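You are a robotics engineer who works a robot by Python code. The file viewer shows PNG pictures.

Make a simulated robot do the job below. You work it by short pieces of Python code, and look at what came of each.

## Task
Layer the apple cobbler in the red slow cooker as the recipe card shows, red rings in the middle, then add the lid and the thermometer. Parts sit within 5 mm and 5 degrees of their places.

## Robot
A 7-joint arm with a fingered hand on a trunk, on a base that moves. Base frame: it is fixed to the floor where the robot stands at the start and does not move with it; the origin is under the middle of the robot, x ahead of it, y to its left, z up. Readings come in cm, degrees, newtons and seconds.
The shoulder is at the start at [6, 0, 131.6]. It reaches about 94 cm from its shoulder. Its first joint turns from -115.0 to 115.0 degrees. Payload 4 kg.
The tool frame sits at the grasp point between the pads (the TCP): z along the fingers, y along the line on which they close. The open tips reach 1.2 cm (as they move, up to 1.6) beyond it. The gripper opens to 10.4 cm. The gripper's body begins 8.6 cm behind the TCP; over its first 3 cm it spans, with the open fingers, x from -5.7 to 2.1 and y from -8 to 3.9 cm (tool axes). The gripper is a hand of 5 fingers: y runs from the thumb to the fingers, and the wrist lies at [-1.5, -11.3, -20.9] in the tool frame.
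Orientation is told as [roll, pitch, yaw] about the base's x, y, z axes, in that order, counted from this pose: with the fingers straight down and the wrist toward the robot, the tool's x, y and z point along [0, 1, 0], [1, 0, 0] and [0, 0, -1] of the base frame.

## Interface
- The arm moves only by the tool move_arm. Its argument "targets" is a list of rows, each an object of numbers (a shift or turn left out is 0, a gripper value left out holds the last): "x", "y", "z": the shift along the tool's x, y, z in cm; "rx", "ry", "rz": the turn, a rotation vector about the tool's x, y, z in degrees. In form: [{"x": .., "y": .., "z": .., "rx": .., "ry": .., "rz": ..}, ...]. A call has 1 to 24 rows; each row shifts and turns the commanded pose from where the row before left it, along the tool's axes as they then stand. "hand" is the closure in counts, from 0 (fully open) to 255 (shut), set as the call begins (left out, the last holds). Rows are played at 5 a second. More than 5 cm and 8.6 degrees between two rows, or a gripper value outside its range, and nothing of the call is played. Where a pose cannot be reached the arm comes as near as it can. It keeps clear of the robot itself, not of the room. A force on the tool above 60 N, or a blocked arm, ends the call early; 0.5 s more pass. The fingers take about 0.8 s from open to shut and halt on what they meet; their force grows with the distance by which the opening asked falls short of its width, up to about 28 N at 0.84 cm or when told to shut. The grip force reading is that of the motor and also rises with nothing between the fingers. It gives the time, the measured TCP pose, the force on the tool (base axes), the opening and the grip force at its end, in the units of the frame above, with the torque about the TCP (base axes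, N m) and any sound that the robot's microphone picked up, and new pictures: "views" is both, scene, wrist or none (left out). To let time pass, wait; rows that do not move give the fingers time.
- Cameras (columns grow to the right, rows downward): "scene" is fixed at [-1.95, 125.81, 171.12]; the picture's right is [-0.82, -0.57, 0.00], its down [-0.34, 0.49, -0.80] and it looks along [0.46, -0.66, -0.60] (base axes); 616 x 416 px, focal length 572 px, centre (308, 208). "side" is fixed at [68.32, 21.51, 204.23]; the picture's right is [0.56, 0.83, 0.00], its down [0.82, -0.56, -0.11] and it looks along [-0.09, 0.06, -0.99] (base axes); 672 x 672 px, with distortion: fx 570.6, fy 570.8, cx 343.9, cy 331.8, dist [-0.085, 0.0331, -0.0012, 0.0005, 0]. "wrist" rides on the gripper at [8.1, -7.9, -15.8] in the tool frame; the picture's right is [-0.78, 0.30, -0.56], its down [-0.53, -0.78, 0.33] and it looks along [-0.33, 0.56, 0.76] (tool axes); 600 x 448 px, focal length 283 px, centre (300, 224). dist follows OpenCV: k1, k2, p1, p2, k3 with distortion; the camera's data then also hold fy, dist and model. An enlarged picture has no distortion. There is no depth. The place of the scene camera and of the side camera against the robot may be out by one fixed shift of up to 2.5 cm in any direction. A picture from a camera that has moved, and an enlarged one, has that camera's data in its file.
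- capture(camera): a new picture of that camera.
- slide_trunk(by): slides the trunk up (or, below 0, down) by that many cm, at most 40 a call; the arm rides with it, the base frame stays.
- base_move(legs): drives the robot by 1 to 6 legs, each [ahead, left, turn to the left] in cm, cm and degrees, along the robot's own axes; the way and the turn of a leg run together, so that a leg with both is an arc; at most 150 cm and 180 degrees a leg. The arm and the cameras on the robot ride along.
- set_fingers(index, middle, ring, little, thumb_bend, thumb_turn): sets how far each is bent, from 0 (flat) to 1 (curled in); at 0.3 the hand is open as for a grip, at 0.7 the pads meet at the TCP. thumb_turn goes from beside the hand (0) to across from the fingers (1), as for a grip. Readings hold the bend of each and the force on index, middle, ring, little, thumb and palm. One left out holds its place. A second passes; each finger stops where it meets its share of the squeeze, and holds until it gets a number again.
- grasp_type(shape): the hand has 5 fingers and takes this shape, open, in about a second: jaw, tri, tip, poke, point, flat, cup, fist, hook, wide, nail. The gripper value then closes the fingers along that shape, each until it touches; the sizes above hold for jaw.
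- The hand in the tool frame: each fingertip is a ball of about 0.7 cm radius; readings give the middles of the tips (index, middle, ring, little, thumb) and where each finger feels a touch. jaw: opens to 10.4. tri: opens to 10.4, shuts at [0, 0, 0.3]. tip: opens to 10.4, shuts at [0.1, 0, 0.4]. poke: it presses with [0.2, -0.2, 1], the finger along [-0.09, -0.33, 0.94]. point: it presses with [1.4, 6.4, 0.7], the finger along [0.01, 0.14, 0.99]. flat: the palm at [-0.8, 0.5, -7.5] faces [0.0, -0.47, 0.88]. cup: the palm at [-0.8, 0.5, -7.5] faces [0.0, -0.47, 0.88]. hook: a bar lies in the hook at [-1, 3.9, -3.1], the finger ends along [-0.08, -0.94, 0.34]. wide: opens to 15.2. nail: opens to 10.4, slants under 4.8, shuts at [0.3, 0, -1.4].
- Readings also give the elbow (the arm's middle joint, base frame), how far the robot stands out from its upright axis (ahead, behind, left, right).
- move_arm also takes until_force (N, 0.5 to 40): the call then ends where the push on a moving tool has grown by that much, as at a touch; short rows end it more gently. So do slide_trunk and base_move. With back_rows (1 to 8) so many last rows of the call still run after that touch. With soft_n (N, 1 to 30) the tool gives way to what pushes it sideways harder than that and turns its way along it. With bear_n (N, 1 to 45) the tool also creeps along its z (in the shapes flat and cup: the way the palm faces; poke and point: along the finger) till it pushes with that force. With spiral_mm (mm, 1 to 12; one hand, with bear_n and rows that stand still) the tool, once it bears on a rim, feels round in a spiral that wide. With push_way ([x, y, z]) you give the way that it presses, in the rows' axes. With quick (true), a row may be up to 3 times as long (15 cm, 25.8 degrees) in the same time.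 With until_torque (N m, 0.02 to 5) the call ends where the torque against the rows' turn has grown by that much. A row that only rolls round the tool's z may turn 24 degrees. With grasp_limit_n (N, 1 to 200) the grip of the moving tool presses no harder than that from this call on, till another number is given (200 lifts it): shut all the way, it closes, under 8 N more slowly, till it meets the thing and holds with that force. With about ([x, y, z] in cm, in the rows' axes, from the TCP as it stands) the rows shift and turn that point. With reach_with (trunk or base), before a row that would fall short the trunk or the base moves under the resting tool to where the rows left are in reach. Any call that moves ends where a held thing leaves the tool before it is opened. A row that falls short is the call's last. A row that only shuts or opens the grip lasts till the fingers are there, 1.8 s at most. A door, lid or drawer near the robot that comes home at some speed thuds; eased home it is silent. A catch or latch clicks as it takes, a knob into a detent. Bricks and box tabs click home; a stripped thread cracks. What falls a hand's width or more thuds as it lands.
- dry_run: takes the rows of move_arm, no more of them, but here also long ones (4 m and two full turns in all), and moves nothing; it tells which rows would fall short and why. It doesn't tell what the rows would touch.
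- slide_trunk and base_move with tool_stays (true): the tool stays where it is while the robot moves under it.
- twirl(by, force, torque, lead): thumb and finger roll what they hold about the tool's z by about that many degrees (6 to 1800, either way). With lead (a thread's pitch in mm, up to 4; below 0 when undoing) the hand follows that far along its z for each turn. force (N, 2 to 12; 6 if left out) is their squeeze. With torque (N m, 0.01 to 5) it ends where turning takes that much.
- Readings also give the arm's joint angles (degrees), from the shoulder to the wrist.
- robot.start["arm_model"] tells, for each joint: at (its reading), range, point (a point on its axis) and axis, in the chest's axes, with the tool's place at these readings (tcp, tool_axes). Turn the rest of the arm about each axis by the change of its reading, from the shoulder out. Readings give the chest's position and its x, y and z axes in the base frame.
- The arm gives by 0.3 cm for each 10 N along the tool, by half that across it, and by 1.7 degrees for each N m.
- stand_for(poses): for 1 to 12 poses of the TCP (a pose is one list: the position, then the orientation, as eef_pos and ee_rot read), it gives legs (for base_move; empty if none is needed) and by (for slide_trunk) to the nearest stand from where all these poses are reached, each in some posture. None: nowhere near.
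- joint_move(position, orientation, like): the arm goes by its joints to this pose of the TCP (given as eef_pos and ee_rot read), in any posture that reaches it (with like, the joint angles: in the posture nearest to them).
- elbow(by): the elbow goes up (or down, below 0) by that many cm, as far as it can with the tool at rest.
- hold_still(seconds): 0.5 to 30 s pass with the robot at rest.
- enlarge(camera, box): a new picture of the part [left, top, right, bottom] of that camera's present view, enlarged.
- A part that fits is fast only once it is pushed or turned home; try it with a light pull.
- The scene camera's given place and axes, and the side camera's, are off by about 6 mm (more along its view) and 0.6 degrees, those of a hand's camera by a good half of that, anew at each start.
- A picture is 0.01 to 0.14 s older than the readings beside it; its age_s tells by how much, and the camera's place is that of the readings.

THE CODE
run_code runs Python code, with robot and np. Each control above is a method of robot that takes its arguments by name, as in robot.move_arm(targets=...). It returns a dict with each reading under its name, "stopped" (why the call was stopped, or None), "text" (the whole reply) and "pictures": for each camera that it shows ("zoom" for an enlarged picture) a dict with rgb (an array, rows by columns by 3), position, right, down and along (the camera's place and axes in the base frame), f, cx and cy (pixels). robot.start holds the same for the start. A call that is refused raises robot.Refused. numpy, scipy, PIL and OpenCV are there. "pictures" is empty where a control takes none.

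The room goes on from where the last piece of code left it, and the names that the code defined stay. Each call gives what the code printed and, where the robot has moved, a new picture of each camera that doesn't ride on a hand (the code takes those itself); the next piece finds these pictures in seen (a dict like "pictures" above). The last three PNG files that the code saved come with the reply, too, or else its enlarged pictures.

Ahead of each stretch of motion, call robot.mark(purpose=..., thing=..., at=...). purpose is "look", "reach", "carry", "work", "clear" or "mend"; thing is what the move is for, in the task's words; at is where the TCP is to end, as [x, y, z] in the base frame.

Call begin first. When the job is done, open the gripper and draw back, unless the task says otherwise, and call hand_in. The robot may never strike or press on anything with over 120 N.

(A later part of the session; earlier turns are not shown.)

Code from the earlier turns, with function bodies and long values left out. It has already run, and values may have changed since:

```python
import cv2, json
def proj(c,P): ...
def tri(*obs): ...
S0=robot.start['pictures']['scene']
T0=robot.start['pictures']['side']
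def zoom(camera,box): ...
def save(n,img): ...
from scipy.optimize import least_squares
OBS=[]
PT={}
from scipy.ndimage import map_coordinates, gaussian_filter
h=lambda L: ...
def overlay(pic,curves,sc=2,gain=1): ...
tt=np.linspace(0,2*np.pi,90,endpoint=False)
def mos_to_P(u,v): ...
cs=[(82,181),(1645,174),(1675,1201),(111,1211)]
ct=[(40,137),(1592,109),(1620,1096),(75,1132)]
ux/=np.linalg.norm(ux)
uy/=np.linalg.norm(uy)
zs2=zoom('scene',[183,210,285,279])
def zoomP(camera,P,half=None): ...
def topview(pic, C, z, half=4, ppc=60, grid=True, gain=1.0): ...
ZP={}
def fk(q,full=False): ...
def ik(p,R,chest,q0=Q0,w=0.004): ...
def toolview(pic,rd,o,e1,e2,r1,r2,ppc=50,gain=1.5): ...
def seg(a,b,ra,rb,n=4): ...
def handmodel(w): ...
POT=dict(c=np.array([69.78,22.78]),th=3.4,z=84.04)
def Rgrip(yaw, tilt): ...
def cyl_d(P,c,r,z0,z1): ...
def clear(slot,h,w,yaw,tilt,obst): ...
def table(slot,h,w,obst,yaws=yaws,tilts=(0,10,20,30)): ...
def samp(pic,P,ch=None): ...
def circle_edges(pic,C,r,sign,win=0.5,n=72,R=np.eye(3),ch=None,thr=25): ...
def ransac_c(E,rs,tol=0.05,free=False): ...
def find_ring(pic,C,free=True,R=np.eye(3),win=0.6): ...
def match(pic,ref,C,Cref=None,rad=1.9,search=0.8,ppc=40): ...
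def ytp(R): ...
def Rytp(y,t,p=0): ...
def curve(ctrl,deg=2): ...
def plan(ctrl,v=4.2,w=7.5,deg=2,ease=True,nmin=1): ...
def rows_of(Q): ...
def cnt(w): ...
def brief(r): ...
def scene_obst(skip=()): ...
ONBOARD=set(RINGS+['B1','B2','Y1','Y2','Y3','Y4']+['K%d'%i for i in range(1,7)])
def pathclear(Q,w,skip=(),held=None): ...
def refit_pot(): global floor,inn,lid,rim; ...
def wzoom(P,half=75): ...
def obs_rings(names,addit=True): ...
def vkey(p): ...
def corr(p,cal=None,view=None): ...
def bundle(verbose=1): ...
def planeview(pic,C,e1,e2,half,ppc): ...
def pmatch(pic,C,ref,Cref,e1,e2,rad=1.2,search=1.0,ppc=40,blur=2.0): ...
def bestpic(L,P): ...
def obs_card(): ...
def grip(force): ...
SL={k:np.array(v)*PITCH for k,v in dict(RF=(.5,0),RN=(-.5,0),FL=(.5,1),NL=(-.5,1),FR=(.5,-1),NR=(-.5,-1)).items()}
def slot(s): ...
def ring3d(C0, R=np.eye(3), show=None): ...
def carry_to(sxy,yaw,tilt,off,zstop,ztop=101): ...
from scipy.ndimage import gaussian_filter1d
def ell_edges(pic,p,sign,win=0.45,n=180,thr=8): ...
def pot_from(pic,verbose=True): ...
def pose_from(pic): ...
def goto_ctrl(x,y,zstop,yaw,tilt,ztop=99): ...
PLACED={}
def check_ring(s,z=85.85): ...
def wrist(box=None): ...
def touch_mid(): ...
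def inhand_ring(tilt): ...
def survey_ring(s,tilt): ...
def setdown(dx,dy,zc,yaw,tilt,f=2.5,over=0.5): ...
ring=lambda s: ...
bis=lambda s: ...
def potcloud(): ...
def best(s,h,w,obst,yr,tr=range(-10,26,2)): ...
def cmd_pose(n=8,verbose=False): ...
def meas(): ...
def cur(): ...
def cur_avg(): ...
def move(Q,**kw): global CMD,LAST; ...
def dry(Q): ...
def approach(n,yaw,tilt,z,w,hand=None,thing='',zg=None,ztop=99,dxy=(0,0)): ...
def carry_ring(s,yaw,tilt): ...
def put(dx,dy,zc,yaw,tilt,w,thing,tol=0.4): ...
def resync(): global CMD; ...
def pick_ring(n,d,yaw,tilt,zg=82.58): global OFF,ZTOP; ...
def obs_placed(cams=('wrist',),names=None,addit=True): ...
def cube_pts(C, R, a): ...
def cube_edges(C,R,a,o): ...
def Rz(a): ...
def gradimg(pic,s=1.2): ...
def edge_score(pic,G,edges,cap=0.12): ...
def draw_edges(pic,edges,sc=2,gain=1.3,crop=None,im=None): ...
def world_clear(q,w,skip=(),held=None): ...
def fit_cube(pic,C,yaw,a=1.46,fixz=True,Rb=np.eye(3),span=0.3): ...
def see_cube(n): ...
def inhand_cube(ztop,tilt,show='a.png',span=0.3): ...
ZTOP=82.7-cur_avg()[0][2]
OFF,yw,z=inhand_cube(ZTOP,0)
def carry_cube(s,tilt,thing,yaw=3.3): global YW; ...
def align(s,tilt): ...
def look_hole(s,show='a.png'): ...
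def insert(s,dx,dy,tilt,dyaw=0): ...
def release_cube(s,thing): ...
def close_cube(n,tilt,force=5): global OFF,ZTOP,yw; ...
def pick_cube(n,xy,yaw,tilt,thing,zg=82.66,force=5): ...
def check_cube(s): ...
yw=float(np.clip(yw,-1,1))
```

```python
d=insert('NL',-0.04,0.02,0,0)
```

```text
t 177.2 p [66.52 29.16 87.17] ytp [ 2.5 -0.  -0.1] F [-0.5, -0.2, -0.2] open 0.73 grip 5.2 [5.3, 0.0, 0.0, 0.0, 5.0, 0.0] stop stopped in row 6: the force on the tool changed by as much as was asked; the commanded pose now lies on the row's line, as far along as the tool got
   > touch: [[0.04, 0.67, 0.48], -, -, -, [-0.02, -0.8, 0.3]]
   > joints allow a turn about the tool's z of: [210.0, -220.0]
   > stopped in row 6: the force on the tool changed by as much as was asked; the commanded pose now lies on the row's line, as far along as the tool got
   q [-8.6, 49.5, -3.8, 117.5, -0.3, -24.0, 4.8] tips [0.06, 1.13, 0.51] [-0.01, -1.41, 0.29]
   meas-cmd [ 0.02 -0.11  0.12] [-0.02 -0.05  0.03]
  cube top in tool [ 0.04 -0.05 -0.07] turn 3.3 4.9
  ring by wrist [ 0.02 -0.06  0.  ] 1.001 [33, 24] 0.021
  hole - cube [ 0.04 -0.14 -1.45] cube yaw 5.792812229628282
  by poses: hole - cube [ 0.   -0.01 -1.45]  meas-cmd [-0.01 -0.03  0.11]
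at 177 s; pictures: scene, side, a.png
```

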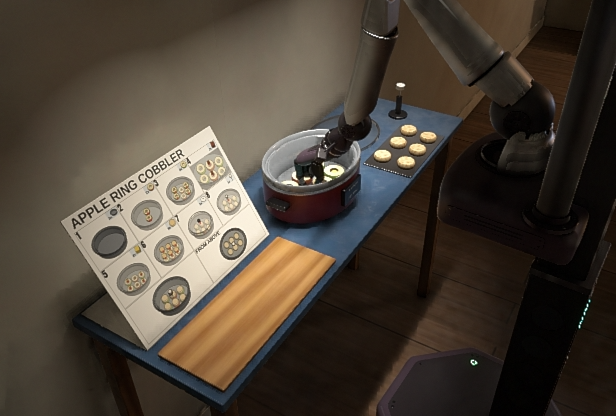

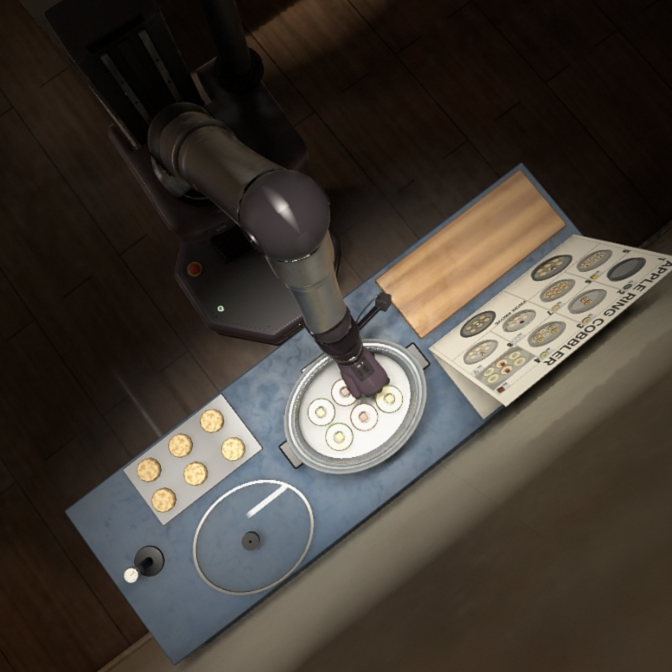

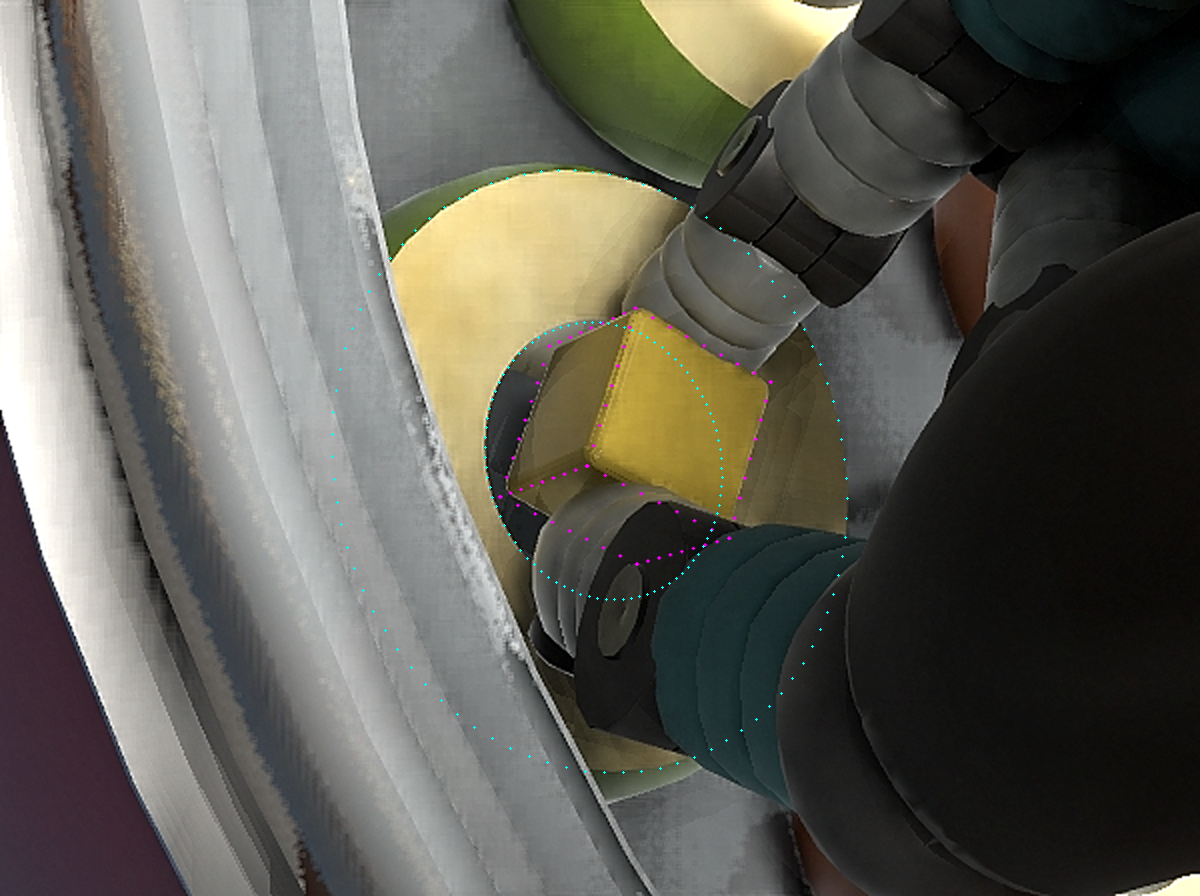

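```python
release_cube('NL','yellow cube')
KS=['K%d'%i for i in range(1,7)];ims=[];KA={}
def polar(pic,C,r0,r1,n=360):
    t=np.linspace(0,2*np.pi,n,endpoint=False);rr=np.arange(r0,r1,0.01)
    return t,rr,np.array(C)+np.c_[np.cos(t),np.sin(t),0*t][:,None]*rr[None,:,None]
def bis_outline(pic,C,zmid):
    C=np.array([C[0],C[1],zmid])
    for it in range(2):
        t,rr,P=polar(pic,C,2.0,3.0);g=samp(pic,P,[1,0,-1]);d=-gaussian_filter1d(g,3,axis=1,order=1);r=rr[np.nan_to_num(d).argmax(1)]
        B=np.c_[np.cos(t),np.sin(t),np.ones_like(t)];x=least_squares(lambda x:B@x-r,[0,0,2.5],loss='cauchy',f_scale=0.05).x;C=C+[x[0],x[1],0]
    res=np.clip(r-B@x,-.1,.1);F=np.fft.rfft(res)/180
    return C,x[2],F
for n in KS:
    pic=ZP[n][0];C,r_,F=bis_outline(pic,PT[n],PT[n][2]-0.8);k=np.argmax(np.abs(F[5:30]))+5
    print(n,C,C[:2]-PT[n][:2],round(r_,2),'order',k,round(abs(F[k]),3),'corner at',round(np.degrees(-np.angle(F[k]))/k%(360/k),1))
    ims.append(topview(pic,C,C[2],3,70))
save('a.png',np.vstack([np.hstack(ims[:3]),np.hstack(ims[3:])]))
FC=np.array([tri((corr(S0),*proj(S0,mos_to_P(*a_))),(corr(T0),*proj(T0,mos_to_P(*b_))))[0] for a_,b_ in zip(cs,ct)])
cands=[o[1] for o in OBS if o[1]['kind']=='wrist' and o[0][0]=='c' and o[0][1].isdigit()]
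Pc=FC[0]+ux*30.3+uy*22.6
for i,z in enumerate(cands): print(i,z['tcp'],proj(corr(z),Pc))
zs3=zoom('scene',[183,210,285,279]);zs3['kind']='scene'
save('b.png',np.clip(planeview(zs2,Pc,ux,uy,3.5,180)*1.5,0,255))
```

```text
t 178.7 p [66.52 29.17 87.19] ytp [ 2.5 -0.  -0.1] F [0.7, 0.2, 0.7] open 2.38 grip 0.1 [0.1, 0.0, 0.0, 0.0, 0.1, 0.1] stop None
   > mean force: [-0.08, 0.21, 0.13]
   > joints allow a turn about the tool's z of: [210.0, -220.0]
   q [-8.6, 49.5, -3.8, 117.5, -0.3, -24.0, 4.8] tips [0.04, 2.09, 0.47] [0.04, -2.27, 0.27]
   meas-cmd [ 0.02 -0.1   0.14] [-0.02 -0.05  0.03]
K1 [55.73 -3.92 81.74] [ 0.01 -0.12] 2.52 order 12 0.035 corner at 23.4
K2 [63.23 -3.44 81.74] [ 0.03 -0.13] 2.52 order 12 0.035 corner at 13.5
K3 [ 56.26 -12.39  81.74] [-0.03 -0.12] 2.54 order 12 0.035 corner at 3.5
K4 [ 63.02 -12.97  81.74] [ 0.03 -0.17] 2.54 order 12 0.031 corner at 1.1
K5 [ 56.79 -20.86  81.74] [-0.01 -0.15] 2.57 order 12 0.03 corner at 23.8
K6 [ 63.82 -21.64  81.74] [-0.   -0.17] 2.55 order 12 0.034 corner at 25.6
0 [54.63 45.83 88.4 ] [294.03 634.36]
1 [54.63 45.83 88.4 ] [209.03 469.36]
2 [54.63 45.83 88.4 ] [-270.97  479.36]
3 [54.63 45.83 88.4 ] [-50.97 862.86]
4 [54.63 45.83 88.4 ] [-455.97  149.36]
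5 [54.63 45.83 88.4 ] [-630.97  724.36]
6 [54.63 45.83 88.4 ] [594.03 862.86]
7 [54.63 45.83 88.4 ] [-25.97 549.36]
8 [52.69 63.59 85.88] [415.06 639.12]
9 [52.69 63.59 85.88] [280.06 494.12]
10 [52.69 63.59 85.88] [-174.94  664.12]
11 [52.69 63.59 85.88] [ 90.06 927.62]
12 [52.69 63.59 85.88] [-334.94  434.12]
13 [52.69 63.59 85.88] [-434.94  927.62]
14 [52.69 63.59 85.88] [940.06 924.12]
15 [52.69 63.59 85.88] [ 60.06 654.12]
at 179 s; pictures: scene, side, c.png, a.png, b.png
```

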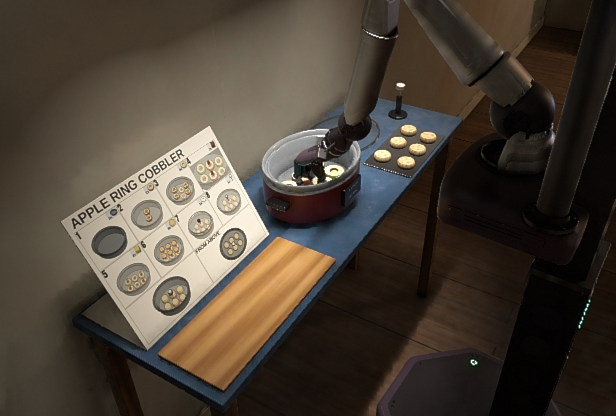

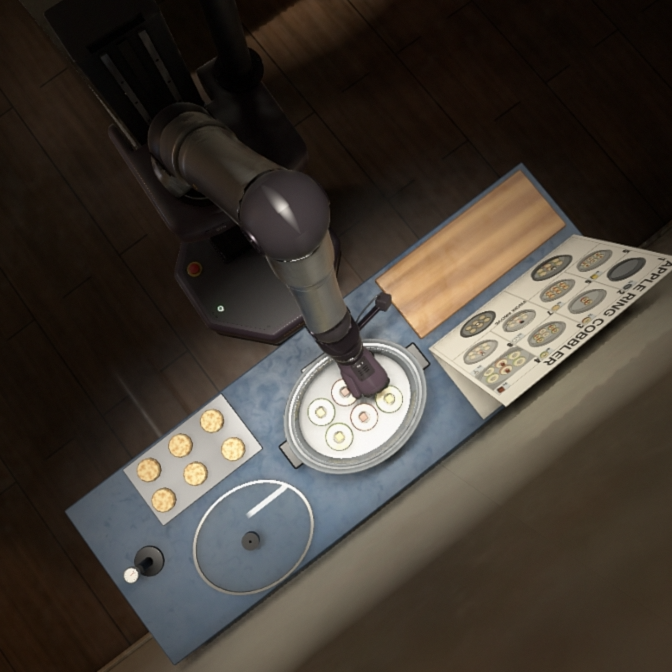

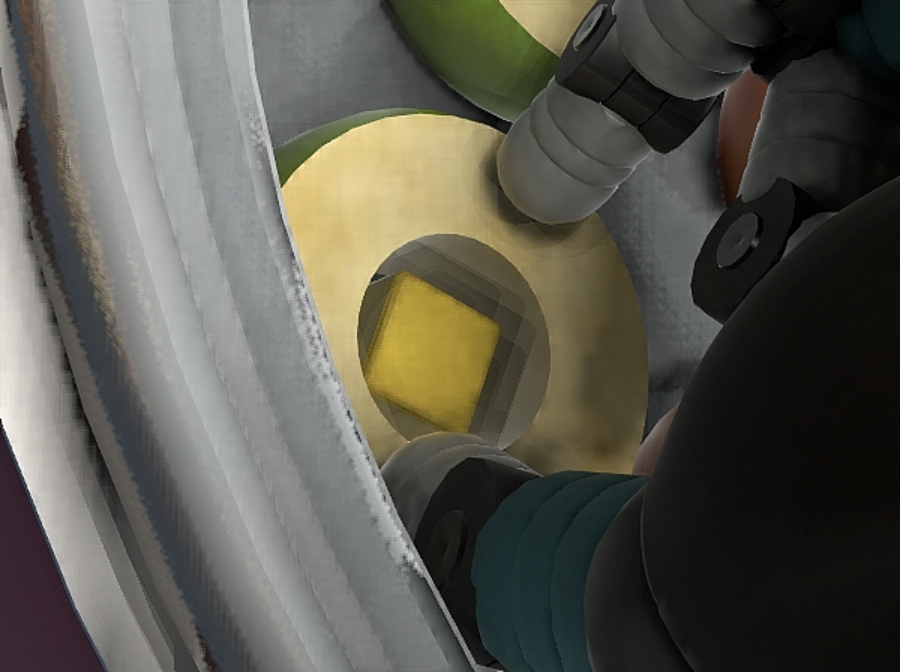

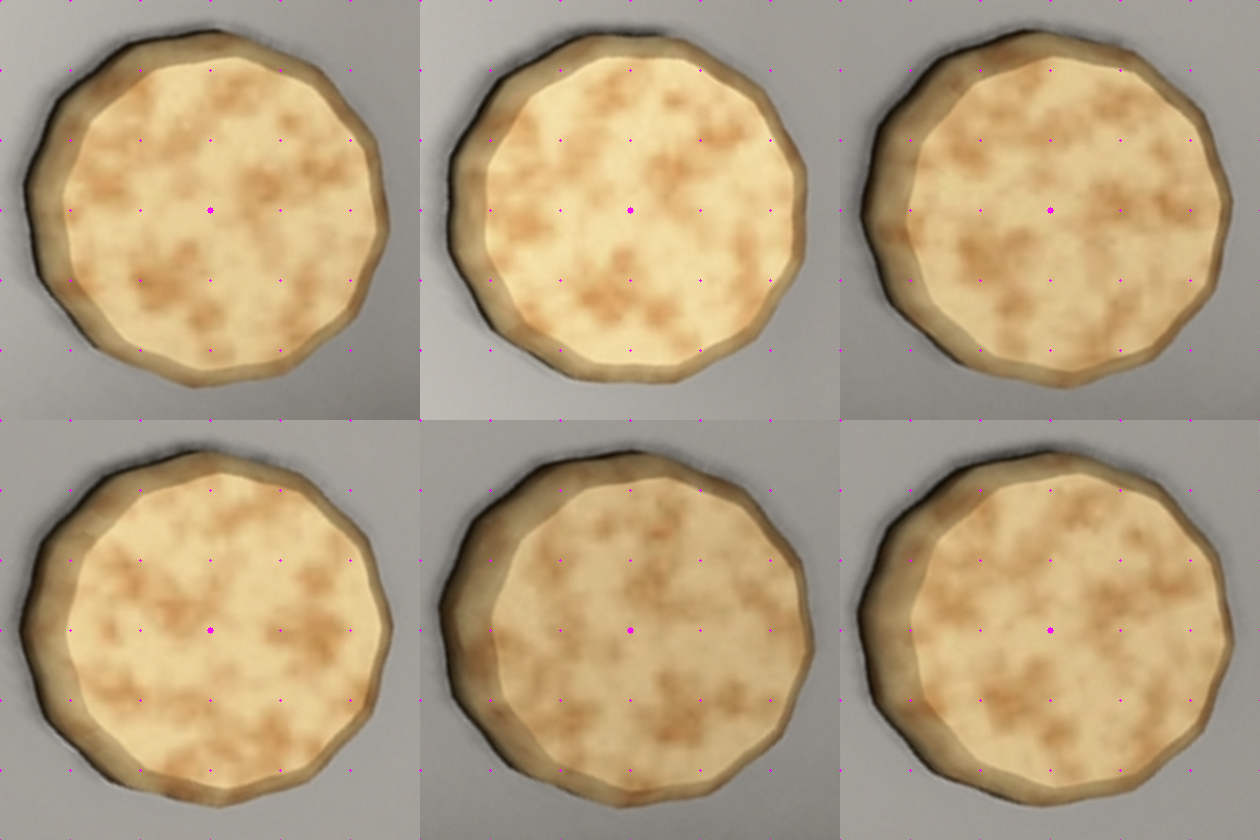

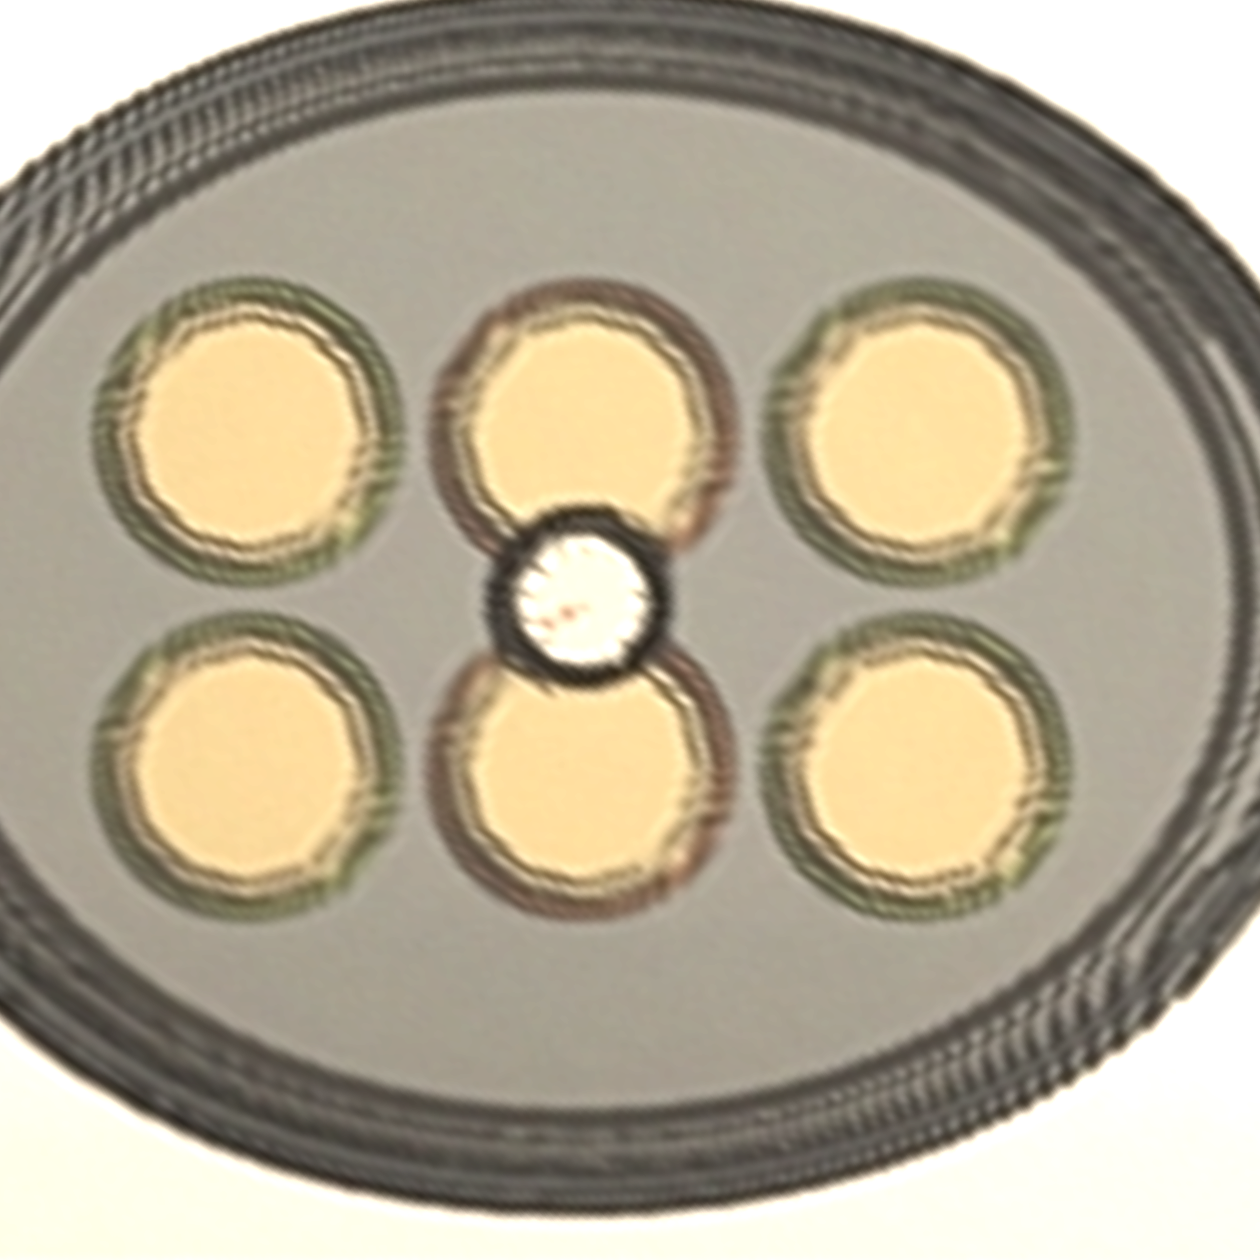

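```python
im=planeview(zs2,Pc,ux,uy,3.5,180).astype(float)@[.3,.59,.11]
for cx_,cy_ in [(249,432),(919,432),(249,767),(919,767)]:
    t=np.linspace(0,2*np.pi,360,endpoint=False);rr=np.arange(100,128,0.5)
    g=map_coordinates(im,[cy_-np.outer(np.sin(t),rr),cx_+np.outer(np.cos(t),rr)],order=1);r_=rr[gaussian_filter1d(g,4,axis=1,order=1).argmin(1)]
    F=np.fft.rfft(r_-r_.mean())/180;print('card flutes',round(abs(F[12]),2),'corner at',round((np.degrees(-np.angle(F[12]))/12+15)%30-15,1))
for n in KS:
    C,r_,F=bis_outline(ZP[n][0],PT[n],PT[n][2]-0.8);KA[n]=np.degrees(-np.angle(F[12]))/12;PT[n]=np.array([C[0],C[1]+0.04,PT[n][2]])
print({n:PT[n] for n in KS+['knob','dial','tr1','tb1']})
_so=scene_obst
def scene_obst(skip=()):
    O=_so(skip)
    if 'dial' not in skip: O+=[(PT['dial'][:2],1.5,80,91.2)]
    O+=[(PT['dial'][:2],3.2,80,81.2)]
    if 'lid' not in skip: O+=[(PT['knob'][:2],1.8,80,84.6),(PT['knob'][:2],11,80,81)]
    return O
for n in KS:
    ys=[y for y in (KA[n]+15)%30+np.arange(-90,91,30) if -80<y<85]
    print(n,[(round(float(y),1),float(world_clear(np.array([*PT[n][:2],82.05,y,10,0]),6.3,[n]).min())) for y in ys])
done=[]
for s in ['FR','NL','RF','NR','RN','FL']:
    best(s,3.05,6.1,[bis(k) for k in done],[-75,-45,-15,15,45,75],range(-10,26,2));done.append(s)
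```

```text
card flutes 1.18 corner at 5.4
card flutes 2.59 corner at -2.7
card flutes 1.87 corner at -3.7
card flutes 2.55 corner at -0.5
{'K1': array([55.73, -3.88, 82.54]), 'K2': array([63.23, -3.4 , 82.54]), 'K3': array([ 56.26, -12.35,  82.54]), 'K4': array([ 63.02, -12.93,  82.54]), 'K5': array([ 56.79, -20.82,  82.54]), 'K6': array([ 63.82, -21.6 ,  82.54]), 'knob': array([ 80.92, -10.34,  84.57]), 'dial': array([ 72.67, -31.56,  91.18]), 'tr1': array([51.9 ,  0.69, 80.64]), 'tb1': array([ 53.83, -41.51,  80.38])}
K1 [(-51.6, 2.5), (-21.6, 0.8), (8.4, 0.4), (38.4, 1.6), (68.4, 1.8)]
K2 [(-61.5, 1.1), (-31.5, 1.3), (-1.5, 0.2), (28.5, 0.7), (58.5, 2.5)]
K3 [(-71.5, 1.3), (-41.5, 0.8), (-11.5, -0.4), (18.5, 0.3), (48.5, 2.2), (78.5, 1.4)]
K4 [(-73.9, 1.7), (-43.9, 1.0), (-13.9, -0.5), (16.1, -0.1), (46.1, 1.7), (76.1, 1.7)]
K5 [(-51.2, 1.5), (-21.2, 0.0), (8.8, 0.2), (38.8, 1.9), (68.8, 1.7)]
K6 [(-79.4, 1.3), (-49.4, 1.5), (-19.4, -0.1), (10.6, 0.0), (40.6, 1.6), (70.6, 1.9)]
FR [(np.float64(2.54), 45, 24, array([2.54, 9.  ])), (np.float64(2.33), 45, 22, array([2.33, 9.  ])), (np.float64(2.11), 45, 20, array([2.11, 9.  ]))]
NL [(np.float64(2.52), 45, -10, array([2.52, 7.19])), (np.float64(2.43), 45, -8, array([2.43, 7.37])), (np.float64(2.32), 45, -6, array([2.32, 7.55]))]
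RF [(np.float64(1.85), 15, 20, array([1.85, 3.22])), (np.float64(1.85), 15, 22, array([1.85, 3.22])), (np.float64(1.85), 15, 24, array([1.85, 3.23]))]
NR [(np.float64(1.48), -75, 18, array([1.48, 2.66])), (np.float64(1.48), -75, 20, array([1.48, 2.58])), (np.float64(1.48), -75, 22, array([1.48, 2.5 ]))]
RN [(np.float64(1.22), -45, -10, array([2.16, 1.22])), (np.float64(1.22), -45, -8, array([2.33, 1.22])), (np.float64(1.22), -45, -6, array([2.5 , 1.22]))]
FL [(np.float64(1.23), -45, 12, array([1.33, 1.23])), (np.float64(1.22), -45, 6, array([1.7 , 1.22])), (np.float64(1.22), -45, 8, array([1.58, 1.22]))]
at 179 s; pictures: none, as the robot has not moved
```

```python
approach('K2',58.5,18,86.5,2.6,thing='biscuit',zg=82.1,ztop=100)
ims=[check_cube(s) for s in ['FL','RF','FR','NL','RN','NR']]
save('a.png',np.vstack([np.hstack(ims[:3]),np.hstack(ims[3:])]));resync()
def see_bis(n,P=None,addit=False):
    P=PT[n] if P is None else P;z=wzoom(P,80)
    if z is None: return
    C,s=match(z,ZP[n][0],P,PT[n],rad=1.8);print(n,'by wrist',C-P,s)
    if addit and s>0.9:
        OBS.append((n+'t',z,*proj(corr(z),C),1.5));PT.setdefault(n+'t',PT[n].copy())
    return C,s,z
KREF={n:PT[n].copy() for n in KS}
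for n in KS: o=see_bis(n)
zt=zoom('side',[280,335,430,485]);zt['kind']='side';save('b.png',zt['rgb'])
```

```text
14 rows
clear pot/card/parts [ 1.4 13.4  2.7]
t 182.8 p [63.28 -3.47 86.54] ytp [58.17 18.   -0.42] F [-0.2, 0.2, -0.3] open 2.38 grip 0.1 [0.2, 0.1, 0.0, 0.1, 0.1, 0.0] stop None
   > joints allow a turn about the tool's z of: [360.0, -140.0]
   q [90.8, 89.8, 68.9, 91.6, -54.2, 39.6, -85.9] tips [0.04, 2.09, 0.47] [0.04, -2.12, 0.32]
   meas-cmd [ 0.05 -0.07  0.04] [-0.33 -0.   -0.42]
FL [73.05 29.6  85.85] in crock [3.35 6.33] err [ 0.15 -0.07] 0.994 [72, 72] 0.011
   cube err [0.13 0.  ] off ring [-0.02  0.07] turn vs crock -1.8 size [1.54 1.54]
RF [73.14 23.29 85.85] in crock [3.08 0.03] err [-0.12  0.03] 0.996 [72, 72] 0.012
   cube err [-0.2  -0.12] off ring [-0.07 -0.15] turn vs crock 0.6 size [1.51 1.51]
FR [73.57 16.77 85.85] in crock [ 3.13 -6.5 ] err [-0.07 -0.1 ] 0.995 [71, 72] 0.011
   cube err [-0.07 -0.  ] off ring [-0.01  0.1 ] turn vs crock -0.5 size [1.54 1.53]
NL [66.44 29.28 85.85] in crock [-3.26  6.39] err [-0.06 -0.01] 0.995 [72, 72] 0.01
   cube err [-0.05 -0.04] off ring [ 0.01 -0.04] turn vs crock 0.3 size [1.51 1.54]
RN [66.73 22.9  85.85] in crock [-3.34  0.02] err [-0.14  0.02] 0.995 [72, 72] 0.012
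   cube err [-0.19  0.1 ] off ring [-0.05  0.08] turn vs crock -0.6 size [1.49 1.51]
NR [67.33 16.6  85.85] in crock [-3.1  -6.31] err [0.1  0.09] 0.995 [72, 72] 0.011
   cube err [ 0.07 -0.06] off ring [-0.02 -0.15] turn vs crock -1.2 size [1.52 1.55]
  resync [0.02 0.01 0.  ] [-0.03  0.06  0.  ] meas-cmd [-0.09 -0.06  0.07]
K1 by wrist [-0.02  0.    0.  ] 0.91
K2 by wrist [-0.05  0.    0.  ] 0.35
K4 by wrist [-0.02  0.    0.  ] 0.92
at 183 s; pictures: scene, side, a.png, b.png
```

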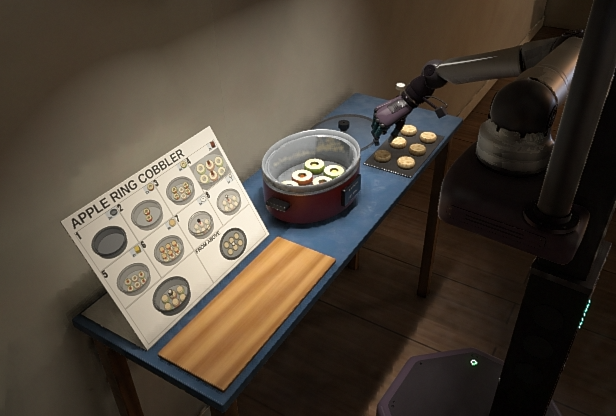

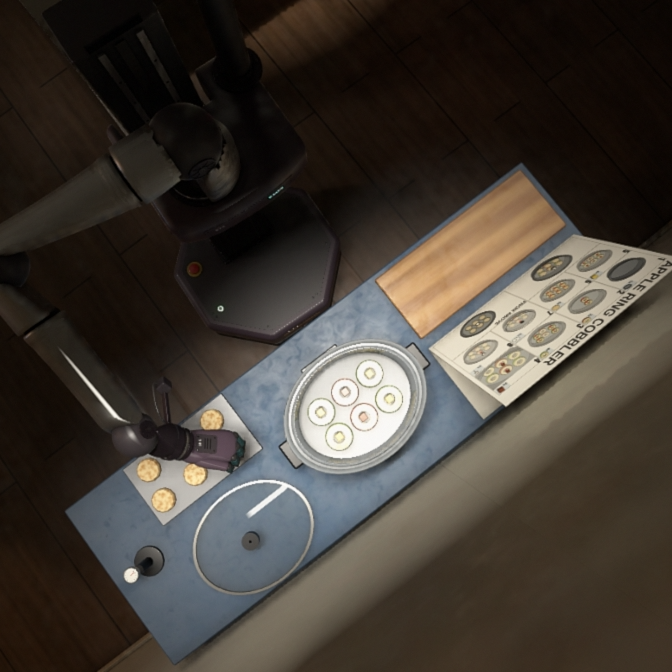

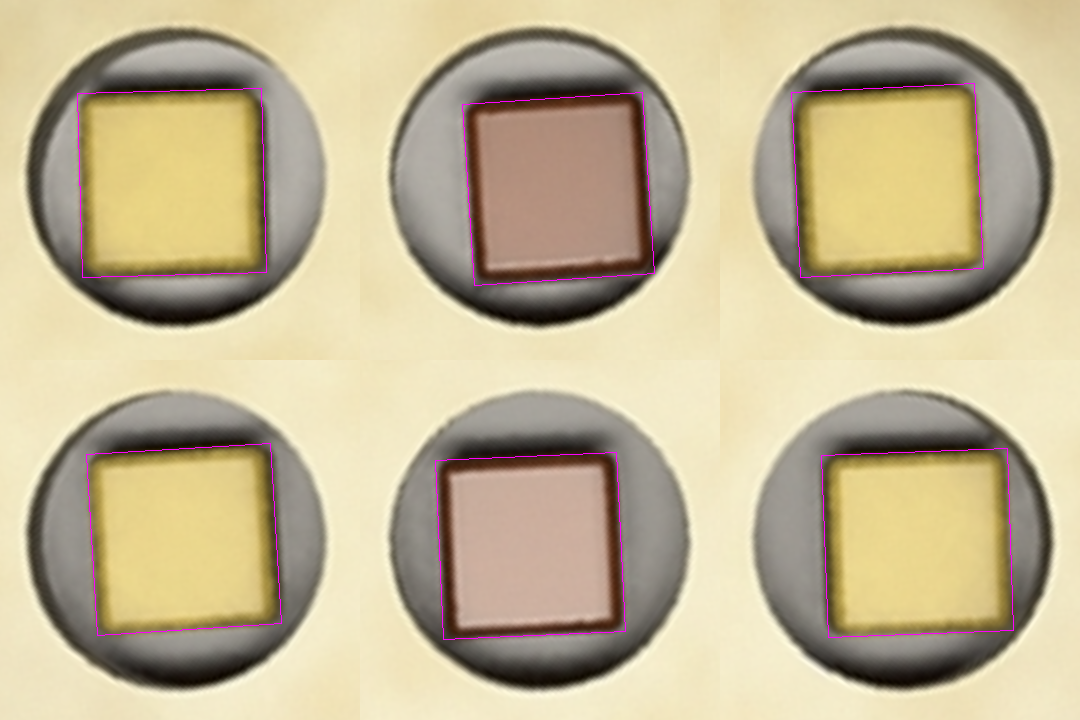

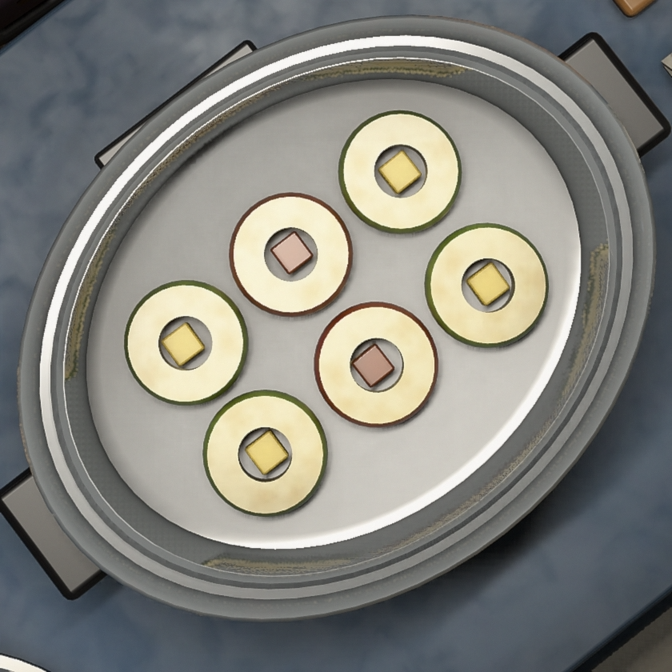

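```python
def pick_bis(n,yaw,tilt,d=(0,0),hand=None,zg=82.08,force=6):
    global ZTOP,OFF,KN,KDY
    R=Rytp(yaw,tilt);x,y=PT[n][:2]+d-(R@[0,-0.1,0.35])[:2];zg=zg-0.35*(1-np.cos(np.radians(tilt)))
    e=cur_avg()[0]-cur()[0];x-=0.4*e[0];y-=0.4*e[1];zg-=np.clip(0.6*e[2],-0.2,0.2)
    Q=plan([[x,y,84.2,yaw,tilt],[x,y,zg,yaw,tilt]],v=1.4,nmin=3);assert dry(Q)
    robot.mark(purpose="reach",thing="biscuit",at=[float(x),float(y),float(zg)])
    r=move(Q) if hand is None else move(Q,hand=hand)
    assert not r['stopped']
    p,R=cur_avg();o=R.T@(PT[n]+[*d,0]-p);print('  biscuit top in tool before closing',o)
    assert abs(p[2]-zg)<0.35
    r=grip(force);assert 3.9<r['opening']<5.2
    p,R=cur_avg();ZTOP=PT[n][2]-p[2];KN=n;KDY=ytp(R)[0];ONBOARD.discard(n)
    T=r['touch'];OFF=R.T@(PT[n]+[*d,0]-p);OFF[1]=(T[0][1]+T[4][1])/2;print('  by touch',OFF)
    inhand_bis(tilt)
def inhand_bis(tilt,show='b.png'):
    p,R=meas();z=wzoom(p,70);Rl=z['R']@Rytp(KDY,tilt).T;C0=z['tcp']+z['R']@OFF
    # texture of the top face against the overhead picture, in the frame the biscuit had on the tray
    e1=Rl@[0,-1,0];e2=Rl@[-1,0,0];ppc=40;rad=1.9;se=0.6
    hp=lambda a:(lambda g:cv2.GaussianBlur(g,(0,0),1.5)-cv2.GaussianBlur(g,(0,0),12))(np.log((a[...,2]+6.)/(a[...,0]+6.)).astype(np.float32))
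    A=hp(planeview(ZP[KN][0],KREF[KN],np.array([0,-1.,0]),np.array([-1.,0,0]),rad,ppc));Bim=planeview(z,C0,e1,e2,rad+se,ppc);B=hp(Bim)
    n_=A.shape[0];yy,xx=np.mgrid[:n_,:n_];X=(xx-n_/2)/ppc;Y=(yy-n_/2)/ppc
    tl=(X[...,None]*e1+Y[...,None]*e2)@z['R'];m=((X**2+Y**2<1.8**2)&(tl[...,0]>-0.7)&(tl[...,1]>-1.4)).astype(np.float32)
    S=np.nan_to_num(cv2.matchTemplate(B,A,cv2.TM_CCOEFF_NORMED,mask=m));j,i=np.unravel_index(S.argmax(),S.shape);o_=(S.shape[0]-1)/2
    o=z['R'].T@(C0+e1*(i-o_)/ppc+e2*(j-o_)/ppc-z['tcp']);print('  by texture',o,round(float(S.max()),2))
    if show: save(show,overlay(z,[z['tcp']+z['R']@o+2.22*np.c_[np.cos(tt),np.sin(tt),0*tt]@Rl.T],1,gain=1.5))
    return o,S.max()
def bis_target(s): return (slot(s)+PLACED[s][:2])/2
def carry_bis(s,yaw,tilt,ztop=101):
    zc=85.78+1.9-ZTOP
    ctrl=carry_to(bis_target(s),yaw,tilt,OFF,zc+2.6,ztop);Q=plan(ctrl);print(len(Q),'rows');pathclear(Q[1:],5,held=2.55);assert dry(Q)
    robot.mark(purpose="carry",thing="biscuit",at=[float(ctrl[-1][0]),float(ctrl[-1][1]),float(zc)])
    r=move(Q);assert not r['stopped']
    o,sc=inhand_bis(tilt);pc,Rc=cur();p,R=cur_avg()
    print('  target - biscuit: commanded',bis_target(s)-(pc+Rc@OFF)[:2],'measured',bis_target(s)-(p+R@OFF)[:2],'texture',bis_target(s)-(p+R@o)[:2],'zc',zc)
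    save('a.png',np.clip(wrist()['rgb']*1.2,0,255));save('c.png',zoomP('scene',p)['rgb'])
    return zc
pick_bis('K2',58.5,18,d=(-0.03,0),hand=cnt(6.2))
zc=carry_bis('FR',48.3,18)
```

```text
t 184.2 p [63.18 -3.17 82.16] ytp [58.27 18.   -0.42] F [-0.1, 0.1, 0.3] open 6.17 grip 0.1 [0.0, 0.1, 0.0, 0.1, 0.0, 0.0] stop None
   > joints allow a turn about the tool's z of: [310.0, -140.0]
   q [89.8, 95.4, 66.5, 88.5, -57.1, 37.5, -88.2] tips [-0.02, 3.79, 0.43] [-0.06, -3.93, 0.31]
   meas-cmd [-0.01  0.07  0.14] [-0.23 -0.   -0.42]
  biscuit top in tool before closing [-0.2  -0.14 -0.39]
t 185.9 p [63.16 -3.15 82.16] ytp [58.27 18.   -0.42] F [-0.2, -0.5, -0.1] open 4.33 grip 6.1 [5.8, 0.0, 0.1, 0.0, 5.6, 0.1] stop None
   > mean force: [0.06, -0.15, 0.11]
   > touch: [[0.12, 2.33, 0.34], -, -, -, [-0.08, -2.66, 0.31]]
   > joints allow a turn about the tool's z of: [310.0, -140.0]
   q [89.8, 95.4, 66.5, 88.6, -57.1, 37.5, -88.2] tips [-0.05, 2.8, 0.37] [0.02, -3.13, 0.35]
   meas-cmd [-0.03  0.09  0.14] [-0.23 -0.   -0.42]
  by touch [-0.23 -0.17 -0.38]
  by texture [-0.2  -0.21 -0.39] 0.89
13 rows
clear pot/card/parts [ 2.2 21.3  2.9]
t 189.8 p [73.19 16.99 89.73] ytp [48.5 17.9  0. ] F [-0.2, 0.0, -0.3] open 4.28 grip 6.0 [5.8, 0.0, 0.1, 0.0, 5.7, 0.0] stop None
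   > touch: [[0.06, 2.29, 0.46], -, -, -, [-0.01, -2.66, 0.31]]
   > joints allow a turn about the tool's z of: [360.0, -170.0]
   q [46.8, 60.2, 39.3, 102.4, -61.1, -0.4, -25.5] tips [-0.05, 2.8, 0.37] [0.02, -3.13, 0.35]
   meas-cmd [-0.44 -0.02 -0.12] [ 0.2 -0.1 -0. ]
  by texture [-0.2  -0.21 -0.39] 0.94
  target - biscuit: commanded [-0. -0.] measured [ 0.42 -0.04] texture [ 0.47 -0.02] zc 87.24530821528639
at 190 s; pictures: scene, side, b.png, a.png, c.png
```

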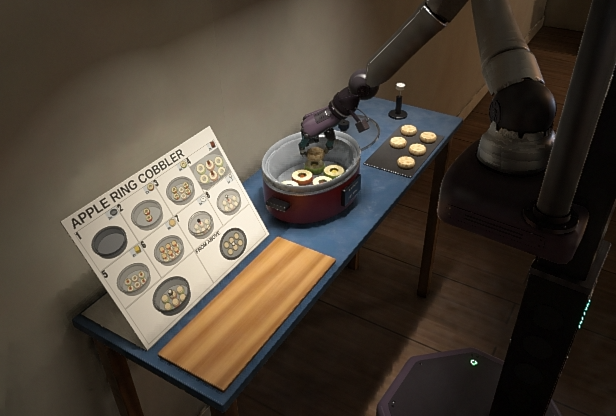

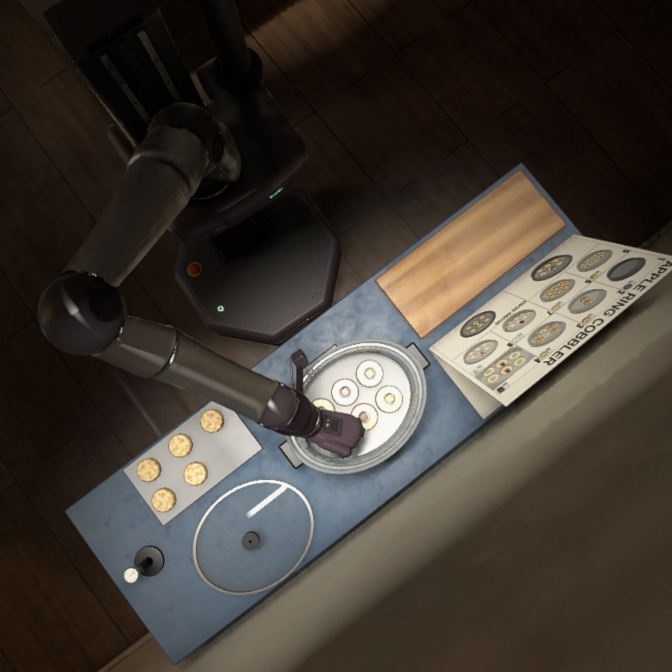

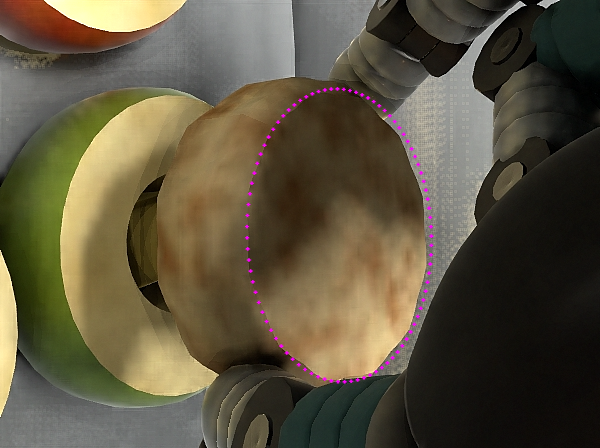

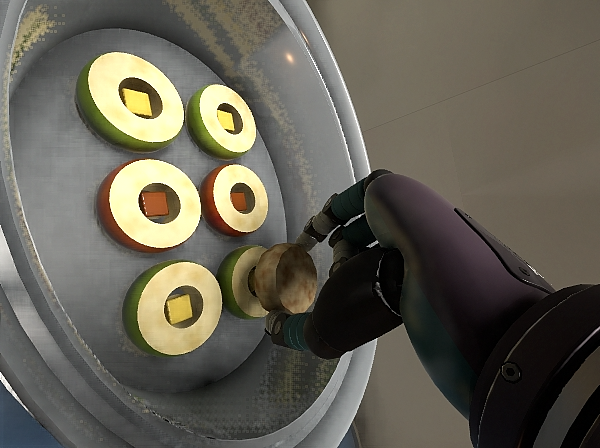

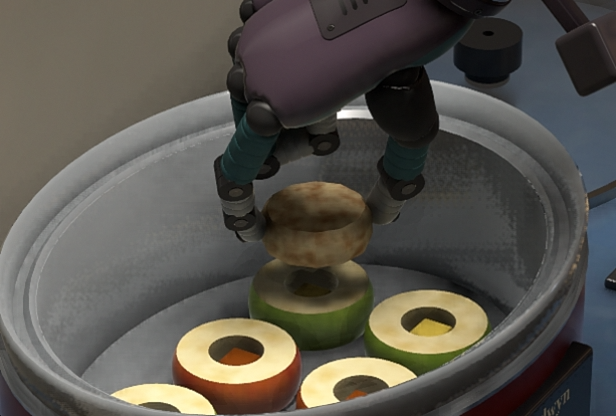

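```python
def put_bis(s,dx,dy,zc,yaw,tilt):
    r=setdown(dx,dy,zc,yaw,tilt,f=2.2);p,R=cur_avg();e=bis_target(s)-(p+R@OFF)[:2];print('  target - biscuit',e,'z',p[2],zc)
    assert np.linalg.norm(e)<0.24 and abs(p[2]-zc)<0.4
    robot.mark(purpose="clear",thing="biscuit",at=[float(p[0]),float(p[1]),99])
    return move([dict(x=0)],hand=cnt(5.9))
put_bis('FR',0.05,0,zc,48.3,18)
approach('K1',38.4,0,85.5,6,thing='biscuit',zg=82.1,ztop=100)
def check_bis(s):
    C0=np.array([*bis_target(s),87.68]);zt=zoomP('side',C0)
    # silhouette: darker bevel against the ring's light top
    t,rr,P=polar(zt,[*C0[:2],86.8],1.9,3.3);g=samp(zt,P,[0,0,1])
    C=C0.copy()
    A=planeview(ZP[BK[s]][0],KREF[BK[s]],np.array([0,-1.,0]),np.array([-1.,0,0]),1.9,60)[...,2].astype(np.float32);n_=A.shape[0];yy,xx=np.mgrid[:n_,:n_];m=(np.hypot(xx-n_/2,yy-n_/2)<n_/2).astype(np.float32)
    best_=(-1,)
    for a in np.arange(-8,8.1,1)+BROT[s]:
        e1=Rz(a)@[0,-1,0];e2=Rz(a)@[-1,0,0];B=planeview(zt,C0,e1,e2,2.5,60)[...,2].astype(np.float32)
        S=np.nan_to_num(cv2.matchTemplate(B,A,cv2.TM_CCOEFF_NORMED,mask=m));j,i=np.unravel_index(S.argmax(),S.shape);o_=(S.shape[0]-1)/2
        if S.max()>best_[0]: best_=(S.max(),a,C0+e1*(i-o_)/60+e2*(j-o_)/60)
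    sc,a,C=best_;loc=Rz(POT['th']).T@(C-[*POT['c'],0])
    print(s,'biscuit err',loc[:2]-SL[s],'off ring',C[:2]-PLACED[s][:2],'flute turn',round((KA[BK[s]]+a-POT['th']+15)%30-15,1),round(float(sc),2))
    return topview(zt,[*slot(s),0],87,3.5,50)
BK={'FR':'K2'};BROT={'FR':48.3-58.5}
save('a.png',check_bis('FR'));resync();o=see_bis('K1')
```

```text
t 192.0 p [73.65 17.08 87.27] ytp [48.5 17.9  0. ] F [0.8, 0.3, 0.5] open 4.28 grip 6.2 [6.2, 0.0, 0.0, 0.1, 5.8, 0.0] stop stopped in row 9: the force on the tool changed by as much as was asked; the commanded pose now lies on the row's line, as far along as the tool got
   > touch: [[0.03, 2.28, 0.42], -, -, -, [-0.05, -2.67, 0.22]]
   > joints allow a turn about the tool's z of: [360.0, -170.0]
   > stopped in row 9: the force on the tool changed by as much as was asked; the commanded pose now lies on the row's line, as far along as the tool got
   q [43.5, 62.5, 35.1, 100.4, -60.5, -3.6, -25.7] tips [-0.05, 2.8, 0.37] [0.02, -3.13, 0.35]
   meas-cmd [-0.03  0.04  0.04] [ 0.17 -0.08 -0.04]
  target - biscuit [-0.01 -0.08] z 87.29989430180669 87.24530821528639
t 193.5 p [73.63 17.07 87.28] ytp [48.53 17.9   0.11] F [0.2, 0.0, -0.2] open 6.16 grip 0.1 [0.1, 0.0, 0.1, 0.0, 0.0, 0.1] stop None
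   > mean force: [0.07, -0.17, 0.27]
   > joints allow a turn about the tool's z of: [360.0, -170.0]
   q [43.5, 62.5, 35.0, 100.4, -60.5, -3.6, -25.7] tips [-0.01, 3.72, 0.4] [0.0, -3.76, 0.26]
   meas-cmd [-0.05  0.03  0.05] [ 0.2  -0.08  0.06]
13 rows
clear pot/card/parts [ 2.4 21.2  2. ]
t 197.3 p [55.94 -3.75 85.58] ytp [38.6 -0.3  0. ] F [-0.5, -0.2, -0.4] open 6.16 grip 0.1 [0.0, 0.0, 0.0, 0.0, 0.0, 0.0] stop None
   > joints allow a turn about the tool's z of: [120.0, -140.0]
   q [96.3, 85.2, 63.1, 95.4, -49.1, 40.1, -66.1] tips [-0.01, 3.72, 0.4] [0.0, -3.76, 0.26]
   meas-cmd [0.21 0.13 0.08] [ 0.2 -0.3 -0. ]
FR biscuit err [-0.04  0.  ] off ring [0.02 0.11] flute turn -0.0 0.94
  resync [-0.01 -0.01 -0.06] [-0.02  0.02 -0.02] meas-cmd [0.13 0.09 0.13]
K1 by wrist [ 0.05 -0.05  0.  ] 0.39
at 197 s; pictures: scene, side, a.png
```

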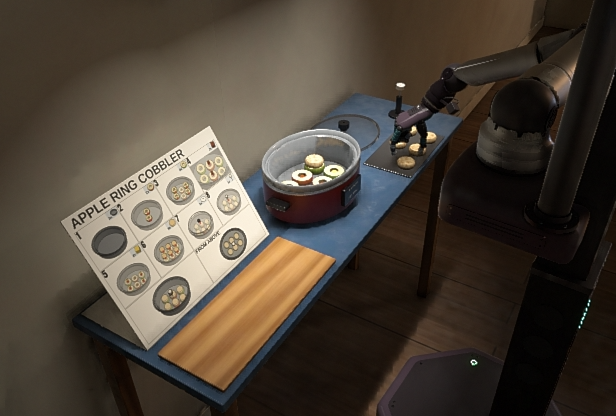

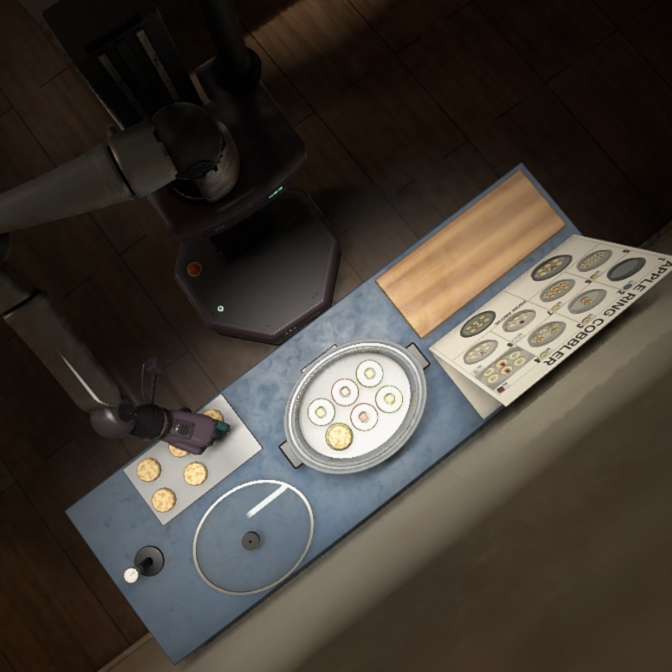

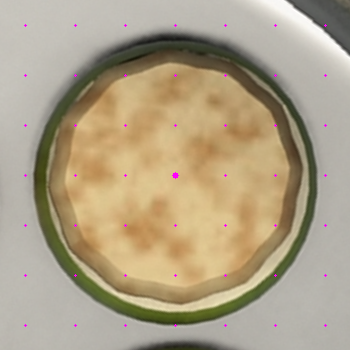

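```python
pick_bis('K1',38.4,0)
zc=carry_bis('NL',48.3,0)
BK['NL']='K1';BROT['NL']=48.3-38.4
```

```text
t 198.6 p [55.71 -3.81 82.11] ytp [38.6 -0.3  0. ] F [-0.5, -0.1, 0.3] open 6.16 grip 0.1 [0.1, 0.1, 0.0, 0.0, 0.1, 0.0] stop None
   > joints allow a turn about the tool's z of: [360.0, -140.0]
   q [95.3, 88.7, 60.3, 93.2, -50.3, 38.0, -68.3] tips [-0.01, 3.72, 0.4] [0.0, -3.76, 0.26]
   meas-cmd [-0.04  0.04  0.11] [ 0.2 -0.3 -0. ]
  biscuit top in tool before closing [-0.03 -0.   -0.45]
t 200.3 p [55.71 -3.81 82.09] ytp [38.6 -0.3  0. ] F [0.0, -0.3, 0.5] open 4.45 grip 6.0 [5.4, 0.0, 0.1, 0.0, 5.4, 0.0] stop None
   > mean force: [-0.1, -0.08, 0.14]
   > touch: [[-0.01, 2.29, 0.37], -, -, -, [0.0, -2.58, 0.25]]
   > joints allow a turn about the tool's z of: [360.0, -140.0]
   q [95.3, 88.7, 60.3, 93.1, -50.3, 38.0, -68.3] tips [-0.08, 2.8, 0.37] [0.03, -3.23, 0.34]
   meas-cmd [-0.04  0.04  0.09] [ 0.2 -0.3 -0. ]
  by touch [-0.03 -0.15 -0.47]
  by texture [-0.17 -0.13 -0.47] 0.9
15 rows
clear pot/card/parts [ 2.1 11.5  4. ]
t 204.9 p [66.72 29.36 89.8 ] ytp [48.3 -0.  -0.2] F [0.1, -0.4, -0.3] open 4.44 grip 6.0 [5.4, 0.0, 0.1, 0.1, 5.4, 0.1] stop None
   > touch: [[0.03, 2.26, 0.36], -, -, -, [0.04, -2.57, 0.25]]
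   > joints allow a turn about the tool's z of: [250.0, -170.0]
   q [43.8, 61.7, 47.0, 109.3, -51.3, 6.8, -20.2] tips [-0.08, 2.8, 0.37] [0.03, -3.23, 0.34]
   meas-cmd [ 0.18 -0.05 -0.01] [ 0.   0.  -0.2]
  by texture [-0.21 -0.13 -0.47] 0.97
  target - biscuit: commanded [0. 0.] measured [-0.17  0.05] texture [-0.31  0.15] zc 87.21159350073803
at 205 s; pictures: scene, side, b.png, a.png, c.png
```

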